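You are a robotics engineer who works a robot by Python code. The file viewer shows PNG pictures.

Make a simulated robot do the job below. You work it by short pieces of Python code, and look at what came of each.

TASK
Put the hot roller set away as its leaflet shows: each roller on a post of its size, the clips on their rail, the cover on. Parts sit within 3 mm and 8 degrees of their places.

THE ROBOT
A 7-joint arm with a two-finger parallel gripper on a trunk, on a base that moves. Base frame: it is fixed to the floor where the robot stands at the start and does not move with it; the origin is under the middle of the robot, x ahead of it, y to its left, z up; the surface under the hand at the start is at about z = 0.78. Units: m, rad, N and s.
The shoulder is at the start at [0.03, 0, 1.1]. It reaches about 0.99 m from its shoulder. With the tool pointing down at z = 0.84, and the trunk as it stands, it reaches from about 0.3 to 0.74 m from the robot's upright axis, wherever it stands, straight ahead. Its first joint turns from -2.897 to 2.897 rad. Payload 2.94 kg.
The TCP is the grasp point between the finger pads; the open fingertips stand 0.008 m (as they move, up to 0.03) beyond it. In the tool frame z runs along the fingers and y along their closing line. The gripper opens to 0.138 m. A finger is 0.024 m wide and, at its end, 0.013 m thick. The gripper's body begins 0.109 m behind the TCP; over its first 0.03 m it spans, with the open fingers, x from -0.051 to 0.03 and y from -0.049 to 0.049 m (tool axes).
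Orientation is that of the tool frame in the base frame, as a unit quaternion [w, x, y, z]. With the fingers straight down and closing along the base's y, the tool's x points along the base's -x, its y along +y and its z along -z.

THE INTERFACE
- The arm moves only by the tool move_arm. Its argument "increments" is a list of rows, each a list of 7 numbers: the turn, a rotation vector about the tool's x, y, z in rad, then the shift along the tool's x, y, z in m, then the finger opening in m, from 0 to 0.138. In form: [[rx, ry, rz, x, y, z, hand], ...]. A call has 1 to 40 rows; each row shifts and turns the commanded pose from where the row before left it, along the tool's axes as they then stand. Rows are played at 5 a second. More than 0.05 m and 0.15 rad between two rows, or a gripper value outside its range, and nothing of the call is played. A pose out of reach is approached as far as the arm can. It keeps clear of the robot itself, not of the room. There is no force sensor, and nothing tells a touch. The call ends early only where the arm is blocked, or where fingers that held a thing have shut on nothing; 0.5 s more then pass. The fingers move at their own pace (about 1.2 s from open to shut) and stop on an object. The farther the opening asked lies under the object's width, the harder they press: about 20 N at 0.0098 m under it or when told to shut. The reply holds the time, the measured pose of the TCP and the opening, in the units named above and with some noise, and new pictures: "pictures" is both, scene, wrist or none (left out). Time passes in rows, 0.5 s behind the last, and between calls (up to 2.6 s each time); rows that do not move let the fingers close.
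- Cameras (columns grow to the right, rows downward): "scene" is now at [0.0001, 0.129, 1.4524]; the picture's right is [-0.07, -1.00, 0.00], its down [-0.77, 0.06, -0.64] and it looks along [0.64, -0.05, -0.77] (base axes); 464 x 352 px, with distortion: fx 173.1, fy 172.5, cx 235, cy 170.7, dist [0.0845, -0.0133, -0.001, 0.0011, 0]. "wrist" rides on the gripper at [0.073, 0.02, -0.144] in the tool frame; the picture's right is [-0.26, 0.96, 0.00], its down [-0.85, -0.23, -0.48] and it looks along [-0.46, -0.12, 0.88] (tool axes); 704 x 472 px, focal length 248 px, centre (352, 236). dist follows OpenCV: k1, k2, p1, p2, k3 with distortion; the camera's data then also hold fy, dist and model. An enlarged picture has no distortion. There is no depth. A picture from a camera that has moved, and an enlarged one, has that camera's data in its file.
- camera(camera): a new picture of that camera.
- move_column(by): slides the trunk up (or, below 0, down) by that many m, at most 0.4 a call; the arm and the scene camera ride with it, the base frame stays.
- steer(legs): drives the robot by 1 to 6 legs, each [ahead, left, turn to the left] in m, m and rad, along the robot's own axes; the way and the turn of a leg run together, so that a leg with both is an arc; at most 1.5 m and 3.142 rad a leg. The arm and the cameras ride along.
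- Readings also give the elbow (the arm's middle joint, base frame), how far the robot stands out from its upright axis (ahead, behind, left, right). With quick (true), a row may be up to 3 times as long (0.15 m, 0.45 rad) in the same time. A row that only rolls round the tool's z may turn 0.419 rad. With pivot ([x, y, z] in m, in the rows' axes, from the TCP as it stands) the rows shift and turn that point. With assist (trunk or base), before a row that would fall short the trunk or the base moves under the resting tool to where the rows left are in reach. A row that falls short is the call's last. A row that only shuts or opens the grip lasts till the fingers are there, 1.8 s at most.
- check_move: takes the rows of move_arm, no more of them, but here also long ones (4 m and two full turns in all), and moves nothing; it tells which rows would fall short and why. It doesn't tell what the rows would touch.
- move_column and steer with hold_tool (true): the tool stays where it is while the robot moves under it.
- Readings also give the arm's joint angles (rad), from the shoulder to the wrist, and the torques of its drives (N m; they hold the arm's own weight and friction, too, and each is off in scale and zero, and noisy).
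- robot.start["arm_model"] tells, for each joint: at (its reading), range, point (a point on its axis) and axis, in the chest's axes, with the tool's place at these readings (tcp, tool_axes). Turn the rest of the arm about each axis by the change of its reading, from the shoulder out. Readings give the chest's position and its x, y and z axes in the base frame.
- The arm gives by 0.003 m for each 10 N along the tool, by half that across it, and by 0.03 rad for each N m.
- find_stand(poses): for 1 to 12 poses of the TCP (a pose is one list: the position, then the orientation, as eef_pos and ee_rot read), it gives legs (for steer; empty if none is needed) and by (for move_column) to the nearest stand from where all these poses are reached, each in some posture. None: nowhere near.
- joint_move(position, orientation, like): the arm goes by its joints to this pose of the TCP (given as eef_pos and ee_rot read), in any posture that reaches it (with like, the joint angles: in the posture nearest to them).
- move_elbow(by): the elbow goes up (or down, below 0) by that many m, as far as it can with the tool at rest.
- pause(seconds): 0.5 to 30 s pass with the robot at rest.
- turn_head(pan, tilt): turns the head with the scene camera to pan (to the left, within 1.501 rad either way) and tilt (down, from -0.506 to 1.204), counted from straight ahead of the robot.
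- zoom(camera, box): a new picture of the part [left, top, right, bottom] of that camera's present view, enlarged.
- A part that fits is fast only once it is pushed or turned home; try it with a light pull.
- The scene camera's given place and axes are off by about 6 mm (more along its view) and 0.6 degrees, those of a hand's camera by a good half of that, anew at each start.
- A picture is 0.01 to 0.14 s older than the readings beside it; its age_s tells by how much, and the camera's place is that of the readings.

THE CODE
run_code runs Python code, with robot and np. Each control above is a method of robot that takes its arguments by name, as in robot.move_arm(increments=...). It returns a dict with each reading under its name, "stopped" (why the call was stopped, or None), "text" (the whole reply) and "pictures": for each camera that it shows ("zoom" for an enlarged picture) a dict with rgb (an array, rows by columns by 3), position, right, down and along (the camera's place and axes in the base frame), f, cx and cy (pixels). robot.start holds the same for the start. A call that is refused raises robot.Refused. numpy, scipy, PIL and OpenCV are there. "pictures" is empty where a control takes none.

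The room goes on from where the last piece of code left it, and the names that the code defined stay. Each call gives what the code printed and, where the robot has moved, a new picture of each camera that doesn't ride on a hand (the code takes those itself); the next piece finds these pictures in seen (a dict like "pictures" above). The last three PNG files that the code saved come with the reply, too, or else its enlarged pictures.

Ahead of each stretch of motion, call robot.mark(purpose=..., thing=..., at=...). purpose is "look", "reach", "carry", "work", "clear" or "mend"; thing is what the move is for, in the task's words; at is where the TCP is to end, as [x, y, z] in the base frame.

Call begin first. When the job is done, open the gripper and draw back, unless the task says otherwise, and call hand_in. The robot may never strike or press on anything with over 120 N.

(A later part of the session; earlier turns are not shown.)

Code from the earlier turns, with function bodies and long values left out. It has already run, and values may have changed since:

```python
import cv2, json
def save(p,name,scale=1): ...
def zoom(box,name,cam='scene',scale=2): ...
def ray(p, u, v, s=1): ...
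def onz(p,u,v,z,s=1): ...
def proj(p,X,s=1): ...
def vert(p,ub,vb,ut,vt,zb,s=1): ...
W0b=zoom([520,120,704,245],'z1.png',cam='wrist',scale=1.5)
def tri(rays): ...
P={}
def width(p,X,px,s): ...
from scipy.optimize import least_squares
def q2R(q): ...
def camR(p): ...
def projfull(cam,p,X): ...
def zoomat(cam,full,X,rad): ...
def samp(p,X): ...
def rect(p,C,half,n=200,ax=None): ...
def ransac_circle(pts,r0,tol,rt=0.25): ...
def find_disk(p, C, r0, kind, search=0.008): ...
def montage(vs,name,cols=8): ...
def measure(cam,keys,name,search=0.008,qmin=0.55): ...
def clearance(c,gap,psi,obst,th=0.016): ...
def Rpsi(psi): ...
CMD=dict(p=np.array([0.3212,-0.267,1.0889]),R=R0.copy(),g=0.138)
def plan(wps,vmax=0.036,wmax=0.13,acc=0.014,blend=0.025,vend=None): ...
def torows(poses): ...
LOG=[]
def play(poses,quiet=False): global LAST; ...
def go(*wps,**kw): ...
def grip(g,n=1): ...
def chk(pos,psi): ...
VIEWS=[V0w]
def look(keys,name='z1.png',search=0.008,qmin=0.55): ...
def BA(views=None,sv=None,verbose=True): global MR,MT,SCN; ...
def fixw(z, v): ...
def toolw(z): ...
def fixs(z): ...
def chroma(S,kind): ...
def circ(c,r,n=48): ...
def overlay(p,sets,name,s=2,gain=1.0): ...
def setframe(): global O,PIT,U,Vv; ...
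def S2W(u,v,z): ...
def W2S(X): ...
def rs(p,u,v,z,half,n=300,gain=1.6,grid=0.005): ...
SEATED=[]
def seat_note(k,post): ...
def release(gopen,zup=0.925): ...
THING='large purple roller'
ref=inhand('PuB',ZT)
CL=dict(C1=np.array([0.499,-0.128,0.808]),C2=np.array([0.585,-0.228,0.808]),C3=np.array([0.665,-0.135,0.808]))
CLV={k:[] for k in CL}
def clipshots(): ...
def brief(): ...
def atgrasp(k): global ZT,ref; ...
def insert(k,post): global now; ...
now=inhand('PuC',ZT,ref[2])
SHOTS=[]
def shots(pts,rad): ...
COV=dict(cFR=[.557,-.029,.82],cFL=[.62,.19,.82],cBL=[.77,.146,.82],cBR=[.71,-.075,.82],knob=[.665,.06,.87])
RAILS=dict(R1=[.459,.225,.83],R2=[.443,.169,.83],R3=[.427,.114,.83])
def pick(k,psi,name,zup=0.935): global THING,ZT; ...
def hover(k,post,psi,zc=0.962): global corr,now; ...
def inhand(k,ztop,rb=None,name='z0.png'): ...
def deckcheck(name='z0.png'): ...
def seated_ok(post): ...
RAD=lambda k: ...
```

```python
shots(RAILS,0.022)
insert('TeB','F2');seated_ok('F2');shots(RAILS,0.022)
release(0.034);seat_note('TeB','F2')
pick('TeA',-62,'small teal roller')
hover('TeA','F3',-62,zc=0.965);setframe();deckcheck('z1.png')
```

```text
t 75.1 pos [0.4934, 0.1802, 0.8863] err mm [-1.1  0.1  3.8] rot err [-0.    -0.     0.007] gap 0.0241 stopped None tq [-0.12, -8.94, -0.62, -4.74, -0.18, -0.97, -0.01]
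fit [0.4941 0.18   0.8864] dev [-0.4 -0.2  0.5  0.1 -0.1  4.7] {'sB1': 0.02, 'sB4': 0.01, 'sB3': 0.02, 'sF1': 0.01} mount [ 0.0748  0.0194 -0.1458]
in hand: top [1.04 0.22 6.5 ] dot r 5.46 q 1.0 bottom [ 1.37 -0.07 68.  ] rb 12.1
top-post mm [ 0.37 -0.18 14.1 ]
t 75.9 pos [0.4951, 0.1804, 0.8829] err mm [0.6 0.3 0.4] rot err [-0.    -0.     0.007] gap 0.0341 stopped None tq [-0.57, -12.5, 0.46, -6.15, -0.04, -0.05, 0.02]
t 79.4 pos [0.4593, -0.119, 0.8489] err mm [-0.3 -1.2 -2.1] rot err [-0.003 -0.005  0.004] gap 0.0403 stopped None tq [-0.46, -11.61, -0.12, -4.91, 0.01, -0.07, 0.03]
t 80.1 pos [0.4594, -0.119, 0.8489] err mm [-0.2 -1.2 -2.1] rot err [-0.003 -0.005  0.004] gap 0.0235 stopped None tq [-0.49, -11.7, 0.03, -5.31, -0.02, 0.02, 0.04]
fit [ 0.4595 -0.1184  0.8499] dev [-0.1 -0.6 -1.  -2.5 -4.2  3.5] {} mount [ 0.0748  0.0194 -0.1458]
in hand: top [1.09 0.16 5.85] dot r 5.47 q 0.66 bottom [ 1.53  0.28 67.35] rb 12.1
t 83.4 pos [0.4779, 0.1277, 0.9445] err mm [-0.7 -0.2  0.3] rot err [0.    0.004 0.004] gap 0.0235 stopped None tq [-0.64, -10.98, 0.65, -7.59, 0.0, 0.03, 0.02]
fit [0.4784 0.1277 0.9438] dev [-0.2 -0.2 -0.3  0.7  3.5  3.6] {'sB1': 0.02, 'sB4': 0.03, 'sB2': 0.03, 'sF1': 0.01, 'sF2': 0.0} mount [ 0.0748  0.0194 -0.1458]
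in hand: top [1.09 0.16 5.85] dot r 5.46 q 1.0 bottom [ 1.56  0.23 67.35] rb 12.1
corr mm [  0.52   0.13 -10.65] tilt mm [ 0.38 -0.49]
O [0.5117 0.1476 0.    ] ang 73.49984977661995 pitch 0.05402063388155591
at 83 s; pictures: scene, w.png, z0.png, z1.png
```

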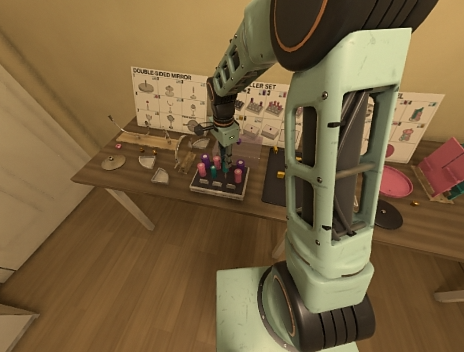

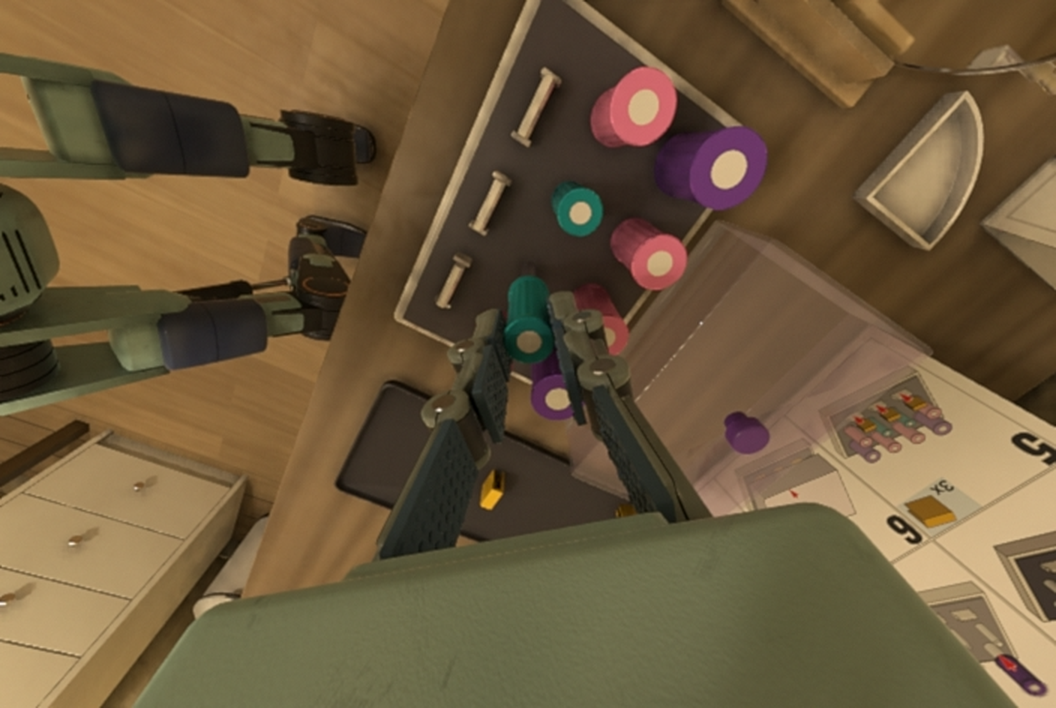

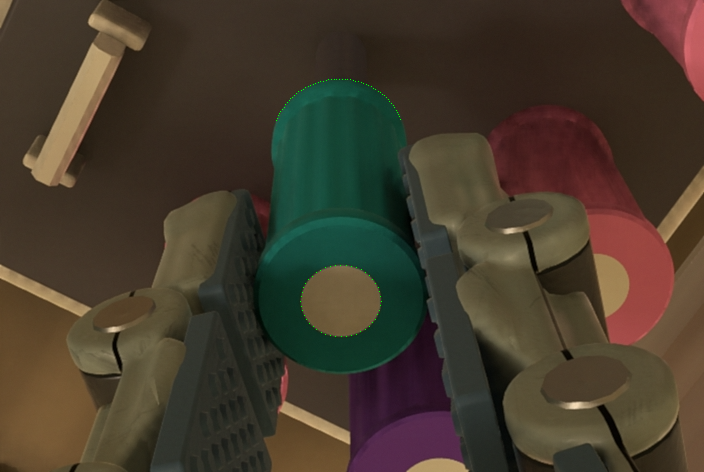

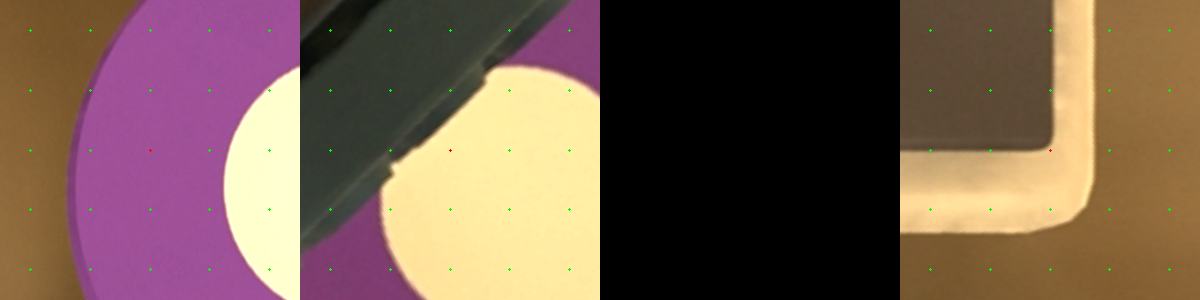

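```python
shots(RAILS,0.022);shots(COV,0.05);clipshots()
insert('TeA','F3');seated_ok('F3');shots(RAILS,0.022);setframe()
ims=[]
for k in CL:
    for z,i in CLV[k]:
        if np.linalg.norm(VIEWS[i]['fit'][0]-CL[k])>0.33: continue
        im=np.clip(rect(fixw(z,VIEWS[i]),CL[k],0.03,200)*1.3,0,255).astype(np.uint8);cv2.putText(im,f'{k} v{i}',(2,14),0,0.5,(255,255,255));cv2.circle(im,(100,100),2,(255,0,0),-1);ims.append(im)
montage(ims,'m1.png',7)
ims=[]
for n,z,i in SHOTS:
    if n=='R2':
        im=rs(fixw(z,VIEWS[i]),0,-0.067,0.838,0.025,250,1.3);cv2.putText(im,f'{n} v{i}',(2,14),0,0.5,(255,255,255));ims.append(im)
montage(ims,'m2.png',5)
```

```text
t 85.1 pos [0.4786, 0.1276, 0.8856] err mm [-0.5 -0.4  3.8] rot err [ 0.003 -0.007  0.005] gap 0.0235 stopped None tq [-0.54, -8.09, -0.08, -3.28, -0.1, -0.61, 0.04]
fit [0.4789 0.1281 0.8858] dev [-0.2  0.1  0.5  1.9 -5.3  5.5] {'sB1': 0.01, 'sB4': 0.02, 'sB2': 0.01, 'sF1': 0.01, 'sF2': 0.01} mount [ 0.0748  0.0194 -0.1458]
in hand: top [1.12 0.26 5.85] dot r 5.49 q 1.0 bottom [ 1.22 -0.12 67.35] rb 12.1
top-post mm [ 0.53 -0.12 14.06]
O [0.5117 0.1476 0.    ] ang 73.50096495585622 pitch 0.0540188364830666
at 85 s; pictures: scene, z0.png, m1.png, m2.png
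```

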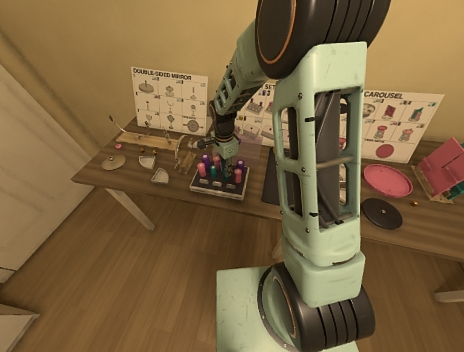

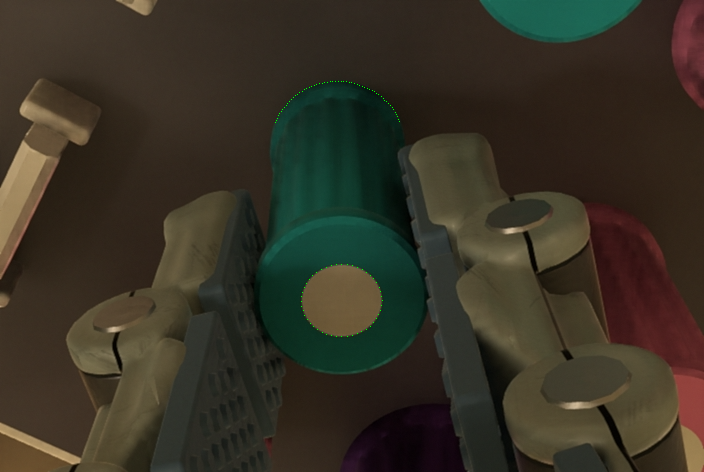

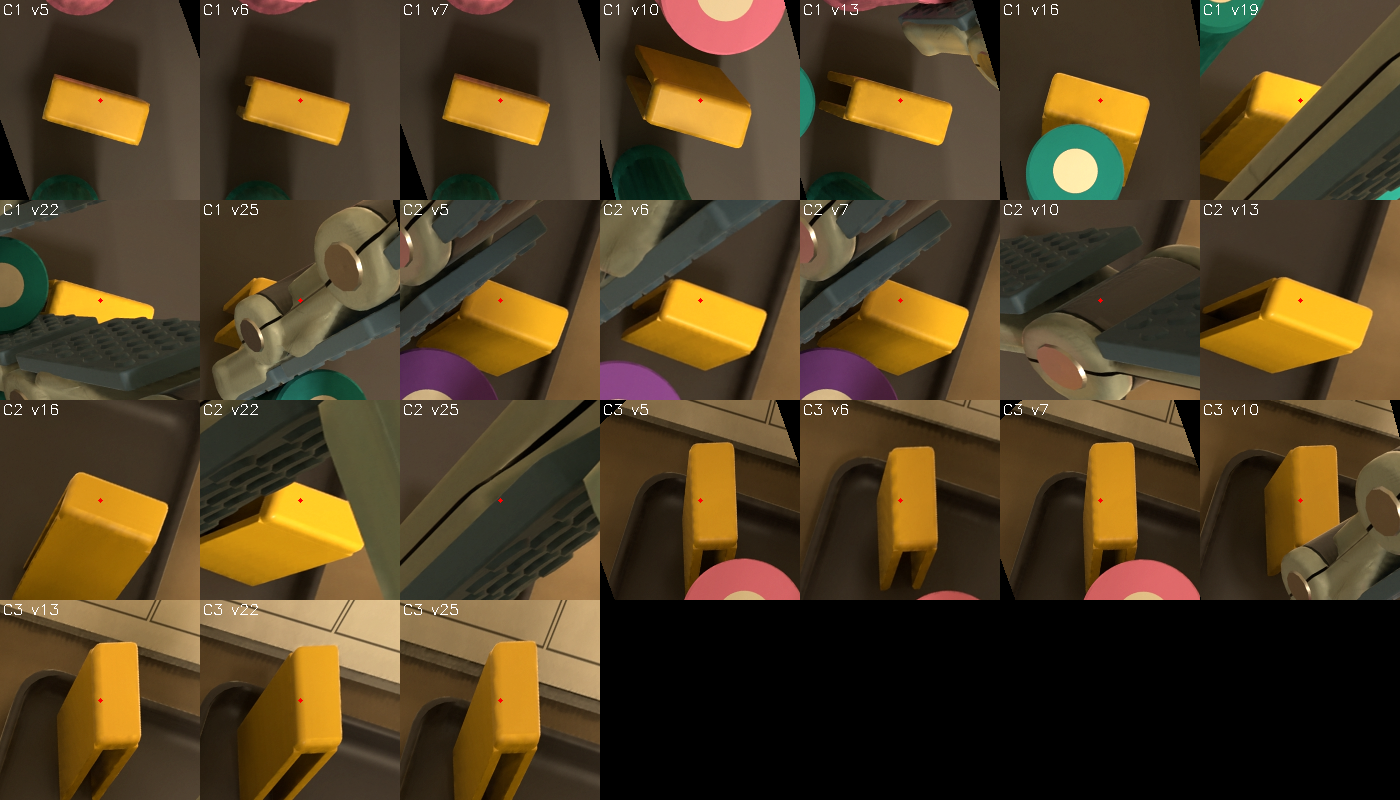

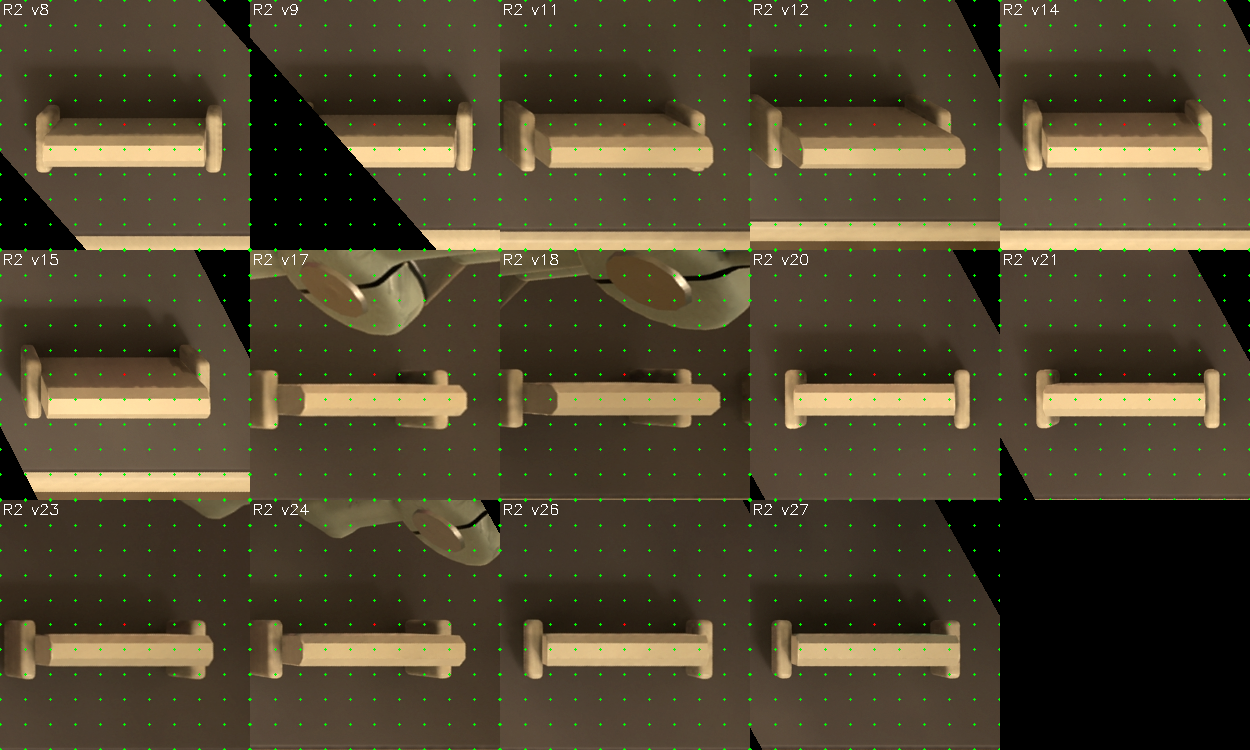

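```python
def rg(p,C,ang,half,n=300,gain=1.3,grid=0.005,txt=''):
    a=np.radians(ang);e=np.array([np.cos(a),np.sin(a),0]);f=np.array([e[1],-e[0],0])
    im=np.clip(rect(p,C,half,n,(-e,-f))*float(gain),0,255).astype(np.uint8);c=(n-1)/2;m=int(half/grid)
    for t in range(-m,m+1):
        for s in range(-m,m+1): cv2.circle(im,(int(round(c+t*grid*c/half)),int(round(c+s*grid*c/half))),1,(255,0,0) if t==s==0 else (0,90,255),-1)
    cv2.putText(im,txt,(2,14),0,0.5,(255,255,255));return im
CL=dict(C1=np.array([0.4958,-0.1272,0.812]),C2=np.array([0.5793,-0.2313,0.812]),C3=np.array([0.6635,-0.1383,0.812]));CA=dict(C1=73.0,C2=68.0,C3=2.0)
ims=[]
for k,vs in (('C1',(5,10,13,16)),('C2',(6,13,16,7)),('C3',(6,10,13,22))):
    for z,i in CLV[k]:
        if i in vs: ims.append(rg(fixw(z,VIEWS[i]),CL[k],CA[k],0.02,321,txt=f'{k} v{i}'))
montage(ims,'m1.png',4)
ims=[]
for k,u,vs in (('R1',.058,(12,17,23,26)),('R2',0,(8,18,21,27)),('R3',-.058,(8,9,21,27))):
    for n,z,i in SHOTS:
        if n==k and i in vs: ims.append(rg(fixw(z,VIEWS[i]),S2W(u,-0.072,0.8415),73.5,0.02,321,txt=f'{k} v{i}'))
montage(ims,'m2.png',4)
z=toolw(robot.zoom(camera='wrist',box=[285,168,425,262])['pictures']['zoom'])
for zz in (.027,.029,.031): print(zz,onz(z,217,196,zz),onz(z,421,144,zz))
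print(P['F1'][2],P['PkA'][2],P['sB1'][2])
```

```text
0.027 [ 0.0125 -0.0157  0.027 ] [0.0124 0.0154 0.027 ]
0.029 [ 0.0118 -0.0161  0.029 ] [0.0117 0.0154 0.029 ]
0.031 [ 0.0111 -0.0165  0.031 ] [0.0109 0.0153 0.031 ]
0.8658383798183745 0.8441093312308441 0.8799334565691744
at 85 s; pictures: m1.png, m2.png
```

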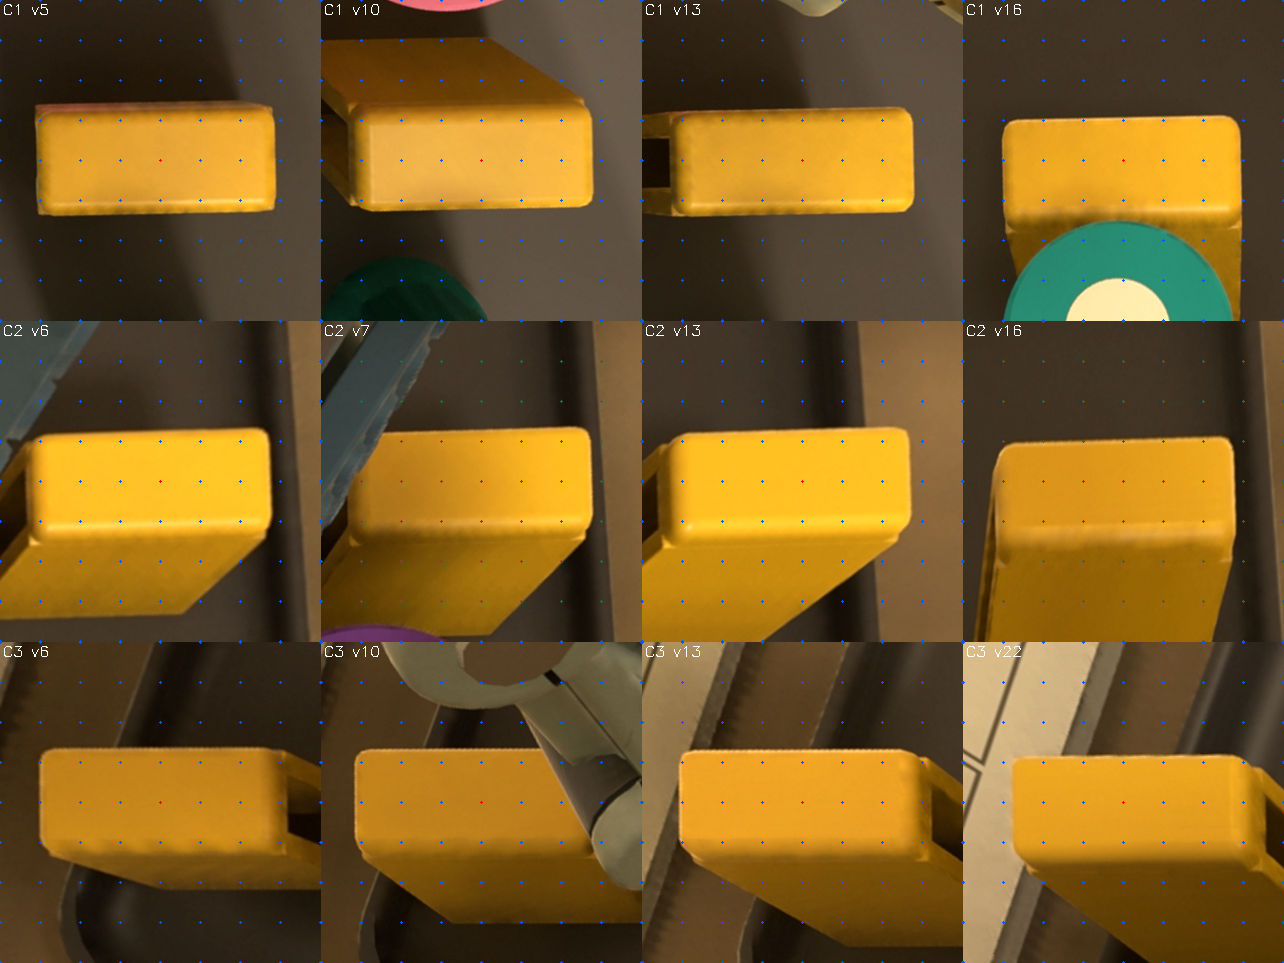

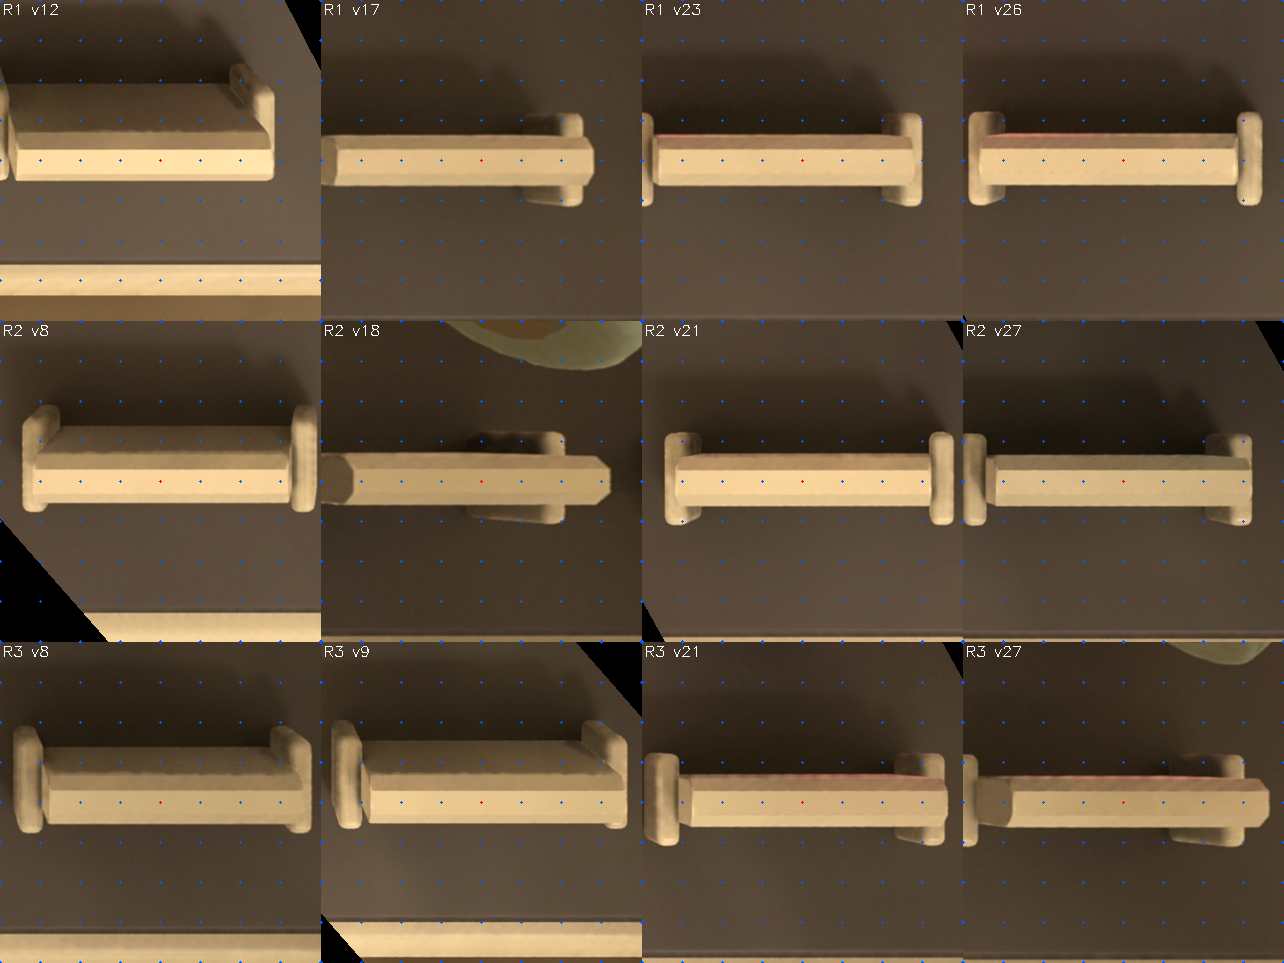

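```python
def ev(a): a=np.radians(a);return np.array([np.cos(a),np.sin(a),0])
CA=dict(C1=74.0,C2=69.7,C3=2.2)
for k,d in (('C1',.0006),('C2',.0005),('C3',.0012)): CL[k]=CL[k]+d*ev(CA[k]);CL[k][2]=0.810
def rp(p,C,e1,e2,half,n=321,gain=1.5,grid=0.005,txt=''):
    im=np.clip(rect(p,C,half,n,(np.array(e1,float),np.array(e2,float)))*float(gain),0,255).astype(np.uint8);c=(n-1)/2;m=int(half/grid)
    for t in range(-m,m+1):
        for s in range(-m,m+1): cv2.circle(im,(int(round(c+t*grid*c/half)),int(round(c+s*grid*c/half))),1,(255,0,0) if t==s==0 else (0,90,255),-1)
    cv2.putText(im,txt,(2,14),0,0.5,(255,255,255));return im
def cv_(k,i): return [fixw(z,VIEWS[j]) for z,j in CLV[k] if j==i][0]
def sh(k,i): return [fixw(z,VIEWS[j]) for n,z,j in SHOTS if j==i and n==k][0]
DN=[0,0,-1]
ims=[rg(cv_(k,i),CL[k],CA[k],0.02,321,txt=f'{k} v{i}') for k,i in (('C1',5),('C1',16),('C2',6),('C3',10))]
c=CL['C3']-0.015*ev(CA['C3'])-[0,0,.015];ims+=[rp(cv_('C3',i),c,ev(CA['C3']-90),DN,0.02,gain=2,txt='end face, centre z .795') for i in (13,25)]
c=CL['C2']+0.0065*ev(CA['C2']+90)-[0,0,.015];ims+=[rp(cv_('C2',i),c,-ev(CA['C2']),DN,0.02,gain=1.2,txt='side face') for i in (16,22)]
ims+=[rp(sh('R2',18),S2W(0.019,-.072,.83),-Vv,DN,0.02,txt='stop outer face z .83'),rp(sh('R3',18),S2W(-.06+0.016,-.072,.83),-Vv,DN,0.02,txt='rail end'),rp(fixw(W0b,VIEWS[0]),S2W(-.079,-.072,.83),Vv,DN,0.02),rg(sh('R2',21),S2W(0,-.072,.8338),73.5,0.02,321)]
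montage(ims,'m1.png',4)
z=cv_('C3',10);montage([rg(z,[.68,-.138,.78],90,0.05,501,grid=0.01),rg(fixw(VIEWS[6]['full'],VIEWS[6]),[.68,-.138,.78],90,0.05,501,grid=0.01)],'m2.png',2)
```

```text
at 85 s; pictures: m1.png, m2.png
```

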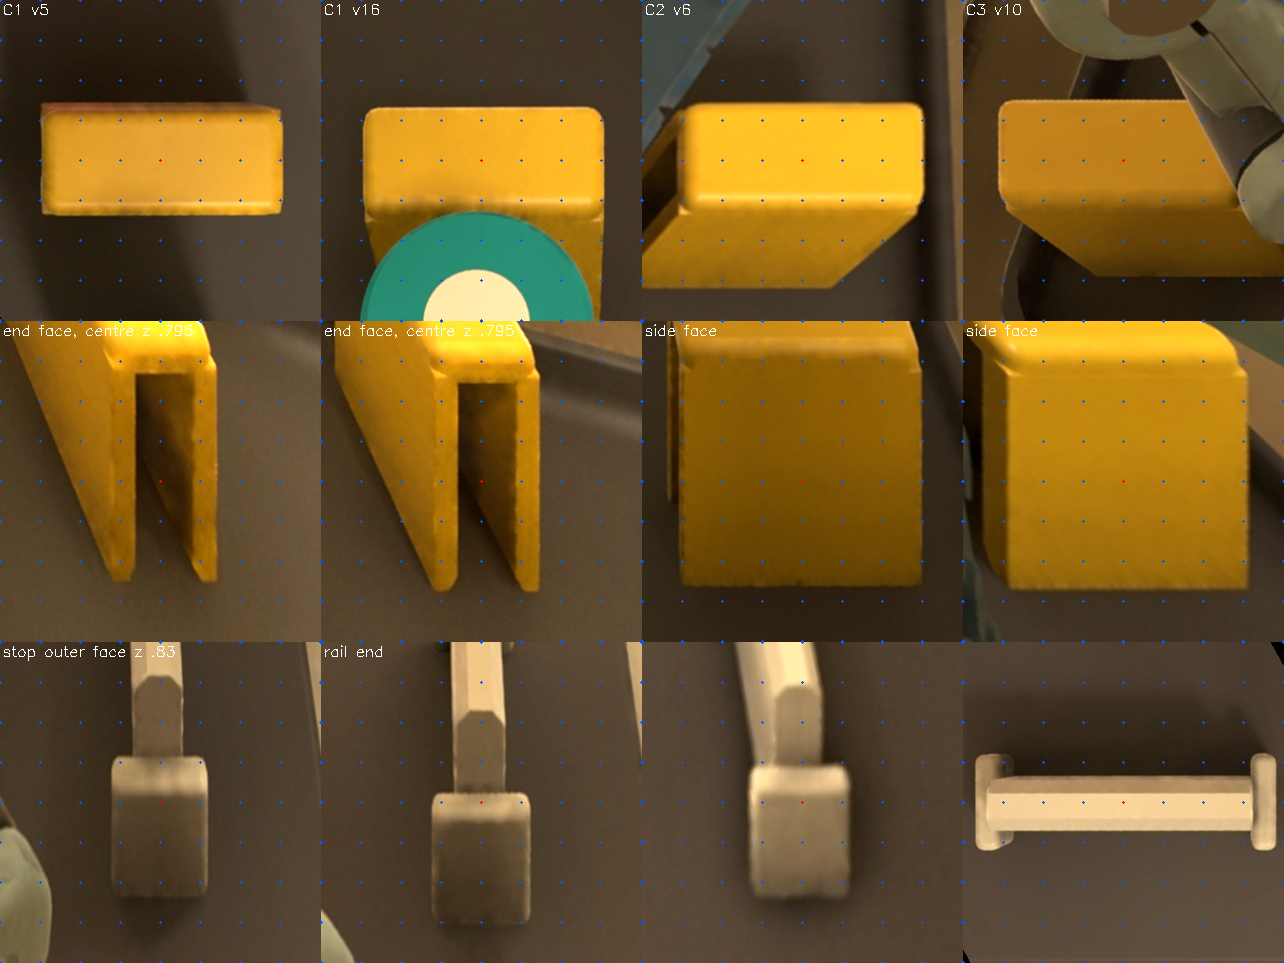

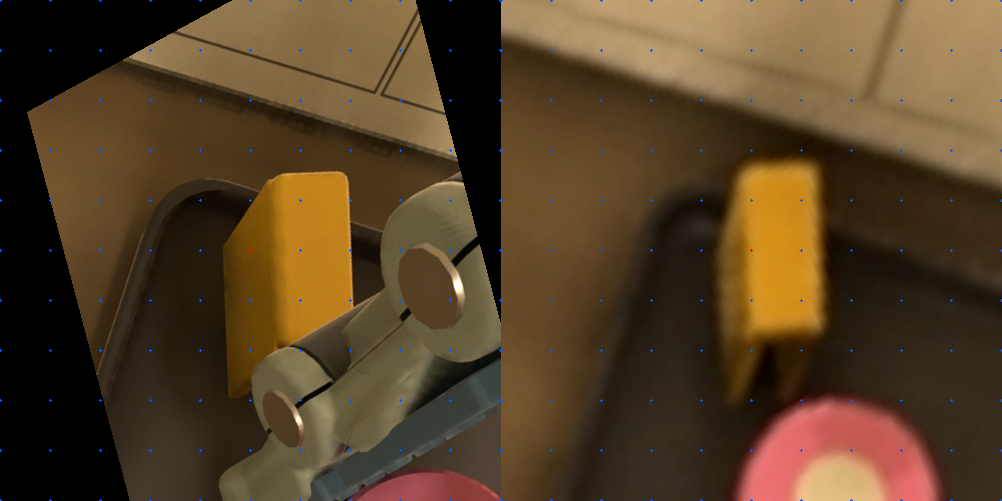

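```python
from scipy.ndimage import gaussian_filter1d
ZTRAY=P['PkA'][2]-0.062;ZD=P['F1'][2]-0.048
def yel(S): S=S+1;return (S[...,0]+S[...,1]-2*S[...,2])/S.sum(-1)
def clip_inhand(zb,name='z0.png'):
    z=toolw(robot.zoom(camera='wrist',box=[293,170,411,249])['pictures']['zoom'])
    ys=np.linspace(-0.012,0.012,25);xs=np.linspace(0,0.014,141)
    X=np.stack([*np.meshgrid(xs,ys),np.full((25,141),zb)],-1)
    e=xs[gaussian_filter1d(yel(samp(z,X)),2,axis=1,order=1).argmin(1)]
    a,b=least_squares(lambda q:(q[0]+q[1]*ys-e)/1e-4,[np.median(e),0],loss='cauchy',x_scale=1e-3).x
    zs=np.linspace(zb-0.006,zb-0.001,8);y2=np.linspace(-0.018,-0.012,61);Y,Z=np.meshgrid(y2,zs)
    yl=y2[gaussian_filter1d(yel(samp(z,np.stack([a+b*Y,Y,Z],-1))),2,axis=1,order=1).argmax(1)]
    yr=-y2[gaussian_filter1d(yel(samp(z,np.stack([a-b*Y,-Y,Z],-1))),2,axis=1,order=1).argmax(1)]
    xs2=np.linspace(-0.014,0,141);X=np.stack([*np.meshgrid(xs2,ys),np.full((25,141),zb-0.0287)],-1)
    e2=xs2[gaussian_filter1d(yel(samp(z,X)),2,axis=1,order=1).argmax(1)]
    overlay(z,[(np.c_[e,ys,0*e+zb],(0,255,0)),(np.c_[a+b*yl,yl,zs],(0,255,0)),(np.c_[a+b*yr,yr,zs],(0,255,0)),(np.c_[e2,ys,0*e+zb-0.0287],(0,255,255))],name,1.5,1.3)
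    c=np.array([a-0.0065,np.median(yl)+0.015,zb])
    print('clip bottom centre mm',np.round(c*1000,2),'slope deg',round(np.degrees(b),2),'right edge',round(np.median(yr)*1000,2),'top x',round((np.median(e2)+0.0065)*1000,2))
    return c,b
def pickclip(k,zup,via=None):
    global THING,ZB,cref
    THING='clip';p=CMD['p'].copy();t=CL[k];psi=CA[k]-90
    robot.mark(purpose='reach',thing='clip',at=[float(t[0]),float(t[1]),0.8285])
    go(([p[0],p[1],zup],None,None,0.025),*(via or []),([t[0],t[1],0.895],psi,0.043),([t[0],t[1],0.8285],None,None,0.02),blend=0.025)
    r=grip(0.019);ZB=(r['eef_pos'][2]+LOG[-2][1]['eef_pos'][2]+0.8280)/3-ZTRAY
    cref=clip_inhand(ZB)
release(0.034);seat_note('TeA','F3')
pickclip('C1',0.94)
save(robot.camera(camera='wrist')['pictures']['wrist'],'w.png',1.5)
```

```text
t 85.9 pos [0.4782, 0.1274, 0.8804] err mm [-0.9 -0.6 -1.4] rot err [ 0.002 -0.004 -0.   ] gap 0.0335 stopped None tq [-0.42, -12.38, 0.66, -5.83, 0.03, -0.02, 0.05]
t 89.2 pos [0.4958, -0.1246, 0.8287] err mm [-0.2  2.   0.2] rot err [-0.001 -0.004  0.002] gap 0.0426 stopped None tq [-0.68, -13.13, 1.26, -4.95, -0.03, -0.06, 0.04]
t 89.9 pos [0.4958, -0.1246, 0.8288] err mm [-0.2  2.   0.3] rot err [-0.001 -0.006  0.002] gap 0.0299 stopped None tq [-0.54, -12.91, 1.37, -5.37, -0.01, 0.04, 0.01]
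clip bottom centre mm [ 0.39  0.2  46.39] slope deg -0.09 right edge 15.05 top x 0.4
at 90 s; pictures: scene, z0.png, w.png
```

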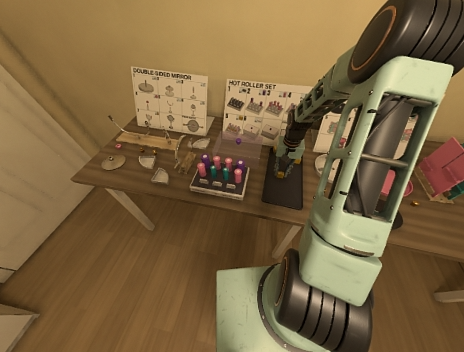

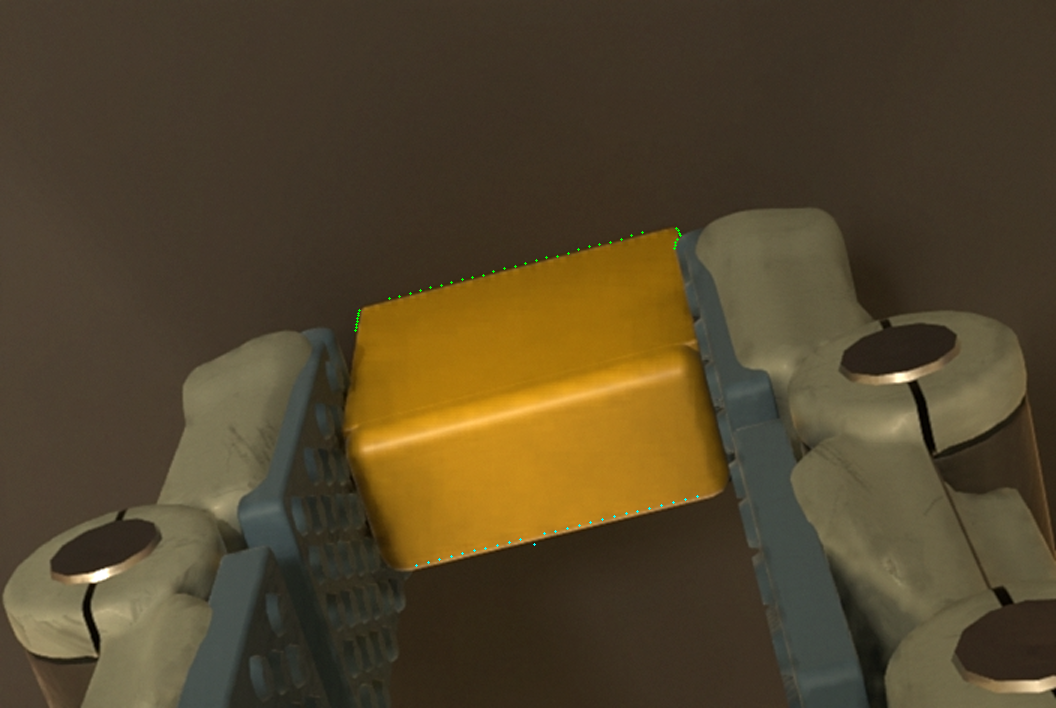

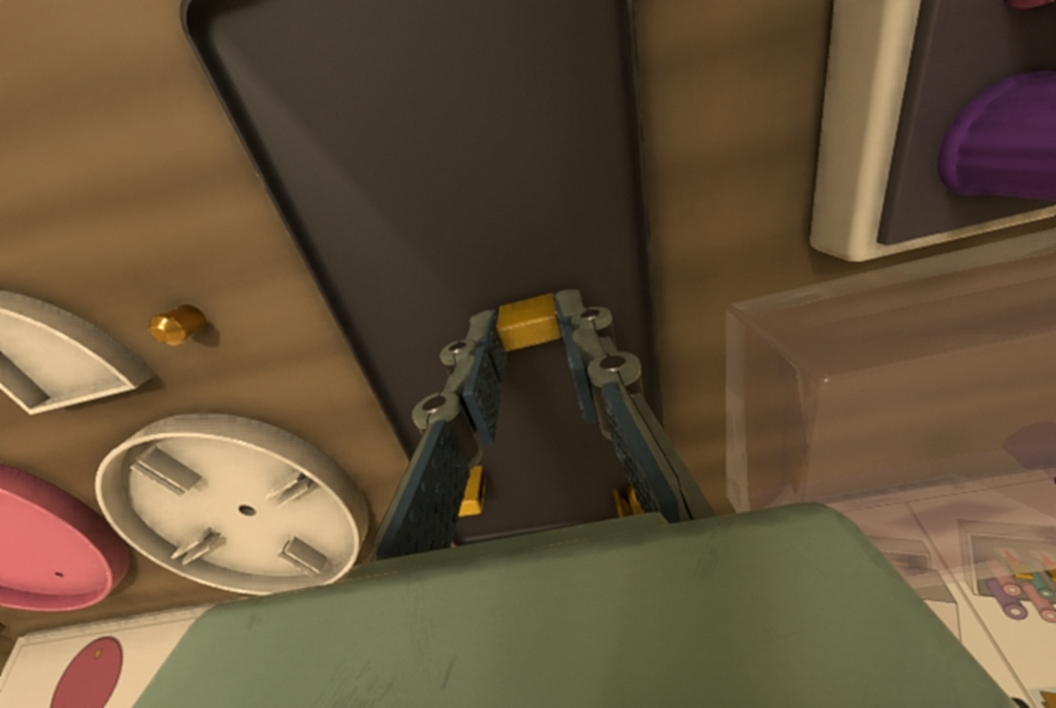

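```python
RU=dict(R1=0.06,R2=0.0,R3=-0.06);ZR=ZD+0.024
def clipmeasure(rail,contact=0):
    global cnow,corr,dpsi
    look(SEATED,search=0.004,qmin=0.6);VIEWS[-1]['cmd']['p']=CMD['p']+[0,0,contact];BA(verbose=False);brief();setframe()
    v=VIEWS[-1];vf=v['fit'];cnow=clip_inhand(ZB);Bw=vf[2]+vf[3]@cnow[0];d=vf[3]@np.array([cnow[1],1,0])
    s=W2S(Bw)-[RU[rail],-0.072,ZD];dpsi=np.degrees(np.arctan2(U[1],U[0])-np.arctan2(d[1],d[0]))
    corr=-s[0]*U-s[1]*Vv;print('clip bottom off rail (u,v,above deck) mm',np.round(s*1000,2),'dpsi',round(dpsi,2))
    ims=[]
    for k,u in RU.items():
        z=zoomat('wrist',v['full'],S2W(u,-.072,.835),0.025)
        if z is not None: ims.append(rg(fixw(z,v),S2W(u,-.072,ZD+0.012 if k==rail else ZR),np.degrees(np.arctan2(U[1],U[0])),0.024,385,grid=0.004,txt=k))
    montage(ims,'z1.png',3)
def cliphover(rail,zc=0.943):
    p=CMD['p'].copy();psi=np.degrees(np.arctan2(U[1],U[0]))-90-np.degrees(cref[1]);t=S2W(RU[rail],-0.072,0)-Rpsi(psi)@np.r_[cref[0][:2],0]
    robot.mark(purpose='carry',thing='clip',at=[float(t[0]),float(t[1]),float(ZD+ZB)])
    go(([p[0],p[1],p[2]+0.008],None,None,0.008),([p[0],p[1],zc-0.012],None,None,0.03),([t[0],t[1],zc+0.003],psi,None),([t[0],t[1],ZR+ZB+0.006],None,None,0.02),blend=0.03)
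    clipmeasure(rail)
cliphover('R1',0.947)
```

```text
t 93.9 pos [0.4607, 0.2244, 0.8932] err mm [ 0.7 -0.9 -1. ] rot err [ 0.002 -0.     0.001] gap 0.0299 stopped None tq [-0.35, -12.28, 2.22, -6.37, 0.02, 0.06, -0.02]
fit [0.4603 0.2244 0.8931] dev [ 0.3 -0.9 -1.1  2.4 -0.1  0.4] {'sB1': 0.04, 'sB4': 0.02, 'sB2': 0.03, 'sF4': 0.0, 'sF3': 0.0} mount [ 0.075   0.0193 -0.1458]
O [0.5115 0.1478 0.    ] ang 73.49928419085226 pitch 0.054029395618043694
clip bottom centre mm [ 0.3   0.   46.39] slope deg 0.0 right edge 14.85 top x 0.5
clip bottom off rail (u,v,above deck) mm [-0.93  0.77 28.91] dpsi -0.11
at 94 s; pictures: scene, w.png, z0.png, z1.png
```

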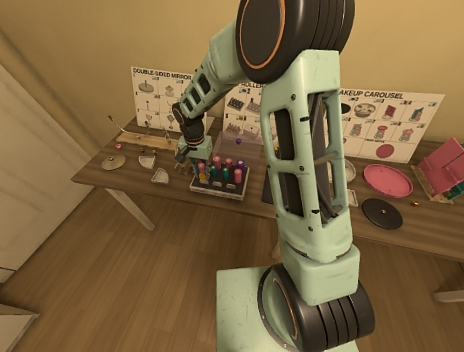

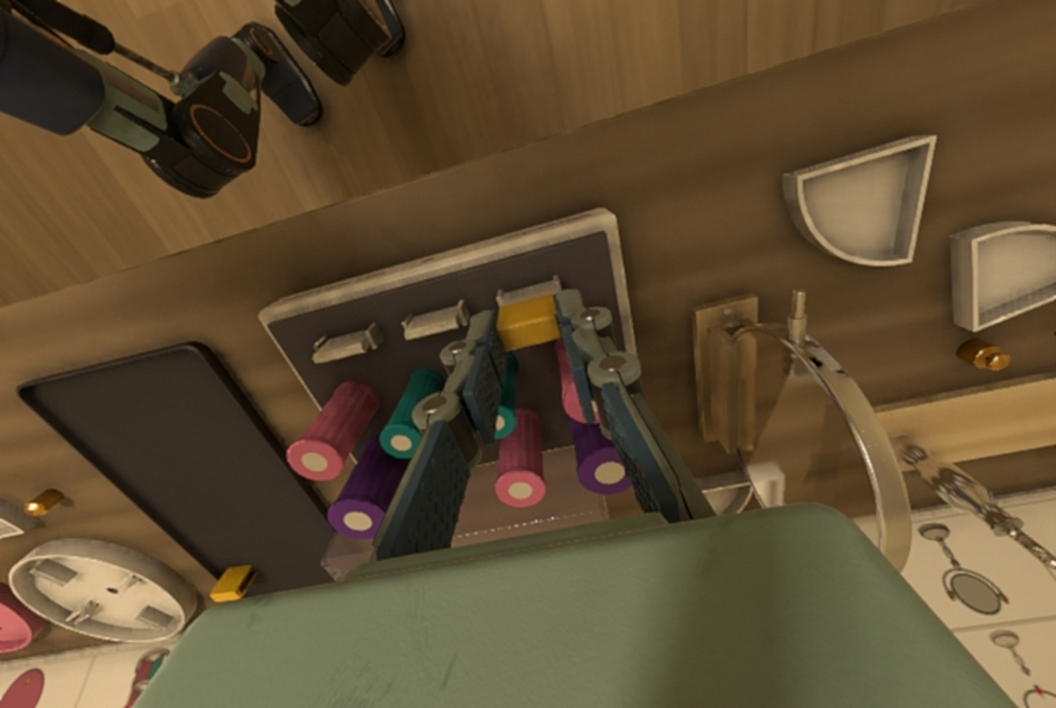

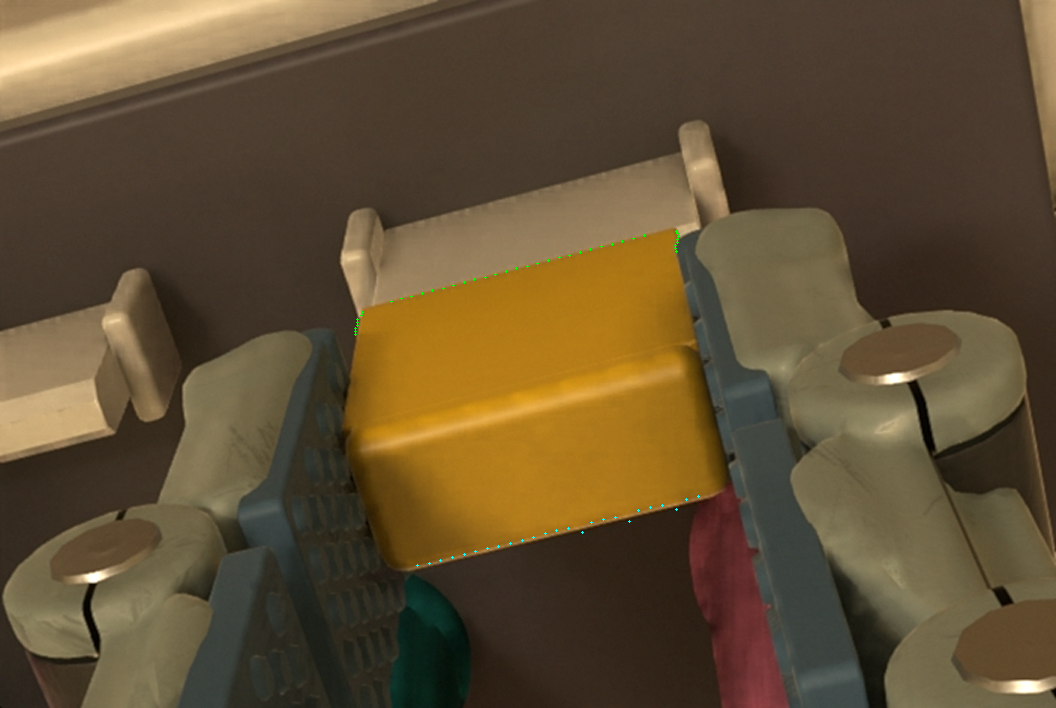

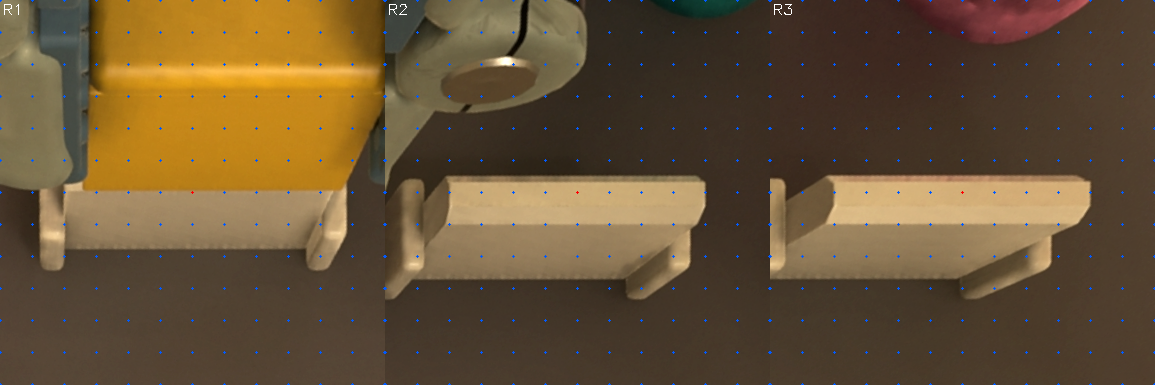

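```python
xy=CMD['p'][:2]+corr[:2];z0=CMD['p'][2]
go(([*xy,z0-0.003],None,None,0.004),([*xy,ZD+ZB+0.016],None,None,0.005),blend=0.001)
clipmeasure('R1')
```

```text
t 95.0 pos [0.4584, 0.2261, 0.8805] err mm [-1.1 -0.3  0.3] rot err [ 0.004 -0.001  0.001] gap 0.0299 stopped None tq [-0.49, -12.22, 2.32, -5.61, 0.07, 0.04, -0.01]
fit [0.4587 0.2256 0.8797] dev [-0.8 -0.8 -0.5  3.3 -0.1  0.5] {'sB1': 0.04, 'sB4': 0.0, 'sB2': 0.03, 'sF4': 0.0, 'sF3': 0.02} mount [ 0.0752  0.0193 -0.1458]
O [0.5113 0.148  0.    ] ang 73.49543749599647 pitch 0.0540416317694714
clip bottom centre mm [ 0.6   0.2  46.39] slope deg 0.02 right edge 14.8 top x 0.8
clip bottom off rail (u,v,above deck) mm [-0.19 -1.12 15.46] dpsi -0.14
at 95 s; pictures: scene, w.png, z0.png, z1.png
```

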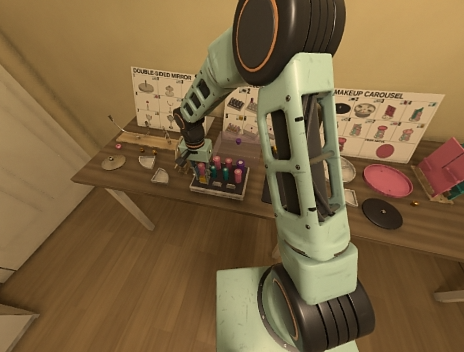

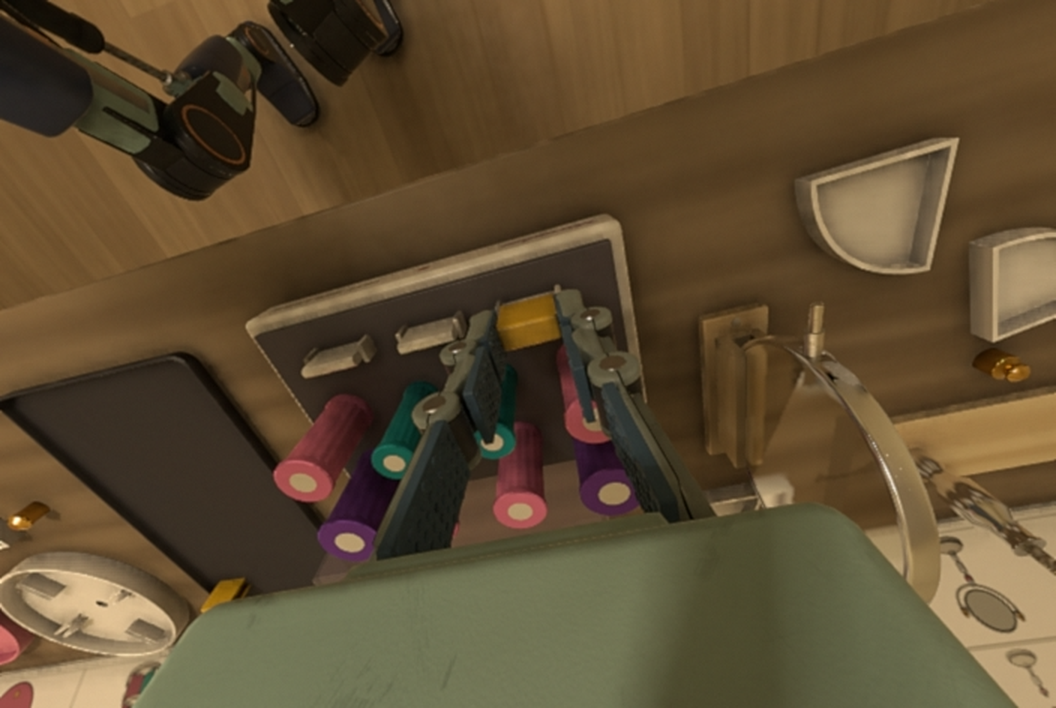

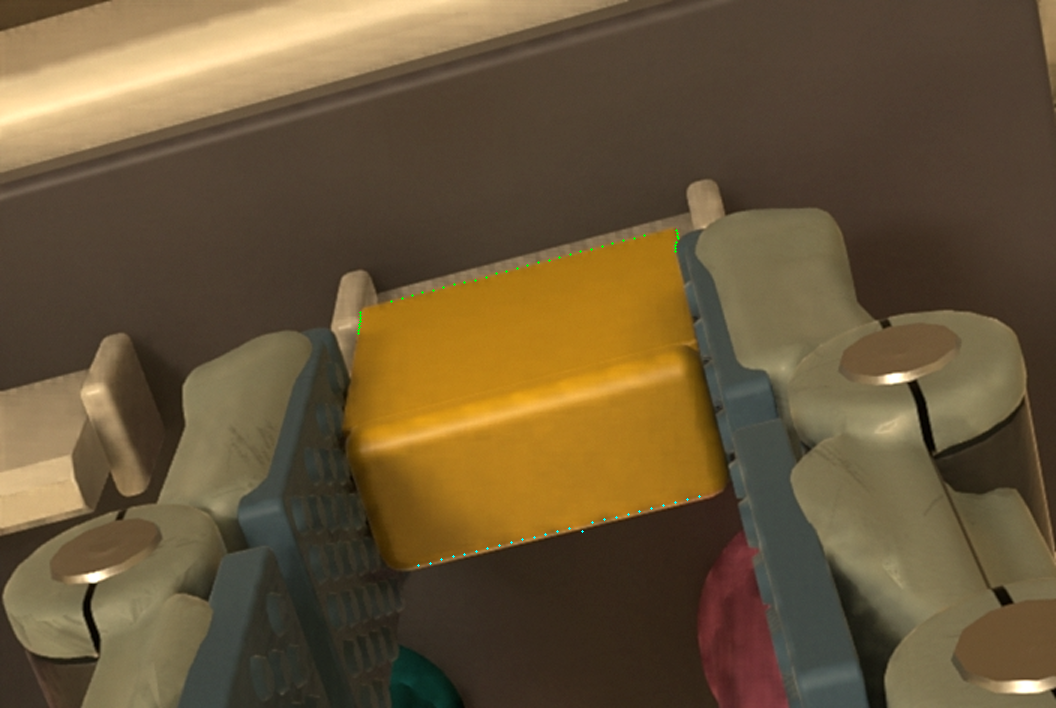

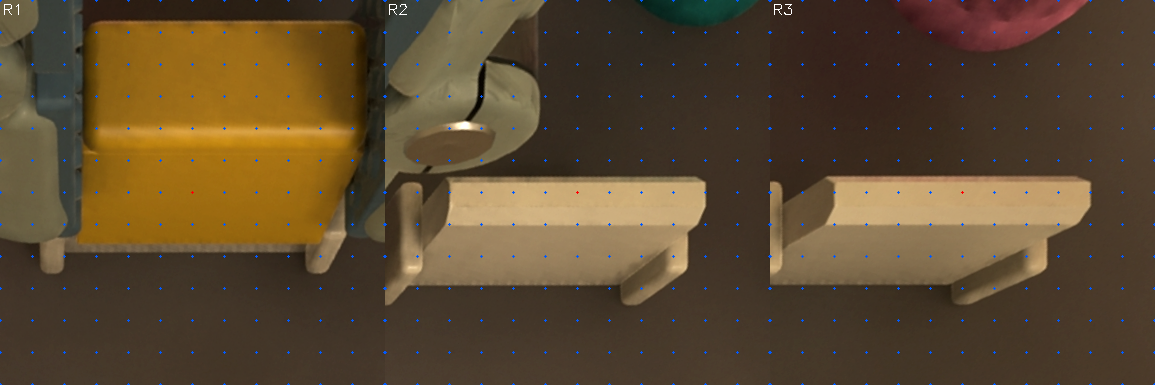

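```python
xy=CMD['p'][:2]+0.7*corr[:2]
go(([*xy,ZD+ZB+0.012],None,None,0.004),([*xy,ZD+ZB-0.0035],None,None,0.006),blend=0.001)
clipmeasure('R1',0.0035)
S2=fixs(zoom([183,160,229,194],'z2.png',scale=2.5))
```

```text
t 96.0 pos [0.4592, 0.2262, 0.8735] err mm [-1.1 -0.1 12.8] rot err [ 0.013 -0.008 -0.   ] gap 0.0299 stopped None tq [-1.25, -2.48, 0.28, 1.22, 0.02, -0.99, 0.09]
fit [0.4598 0.2254 0.8729] dev [-0.5 -0.9  8.7 11.5 -7.3 -0. ] {'sB1': 0.02, 'sB4': 0.03, 'sB2': 0.01, 'sF4': 0.01, 'sF2': 0.02, 'sF3': 0.06} mount [ 0.0754  0.0191 -0.1459]
O [0.5111 0.1481 0.    ] ang 73.49848596738303 pitch 0.05405164149817289
clip bottom centre mm [ 0.93  0.15 46.39] slope deg -0.23 right edge 14.7 top x 1.0
clip bottom off rail (u,v,above deck) mm [0.38 0.04 8.71] dpsi 0.14
at 96 s; pictures: scene, z0.png, z1.png, z2.png
```

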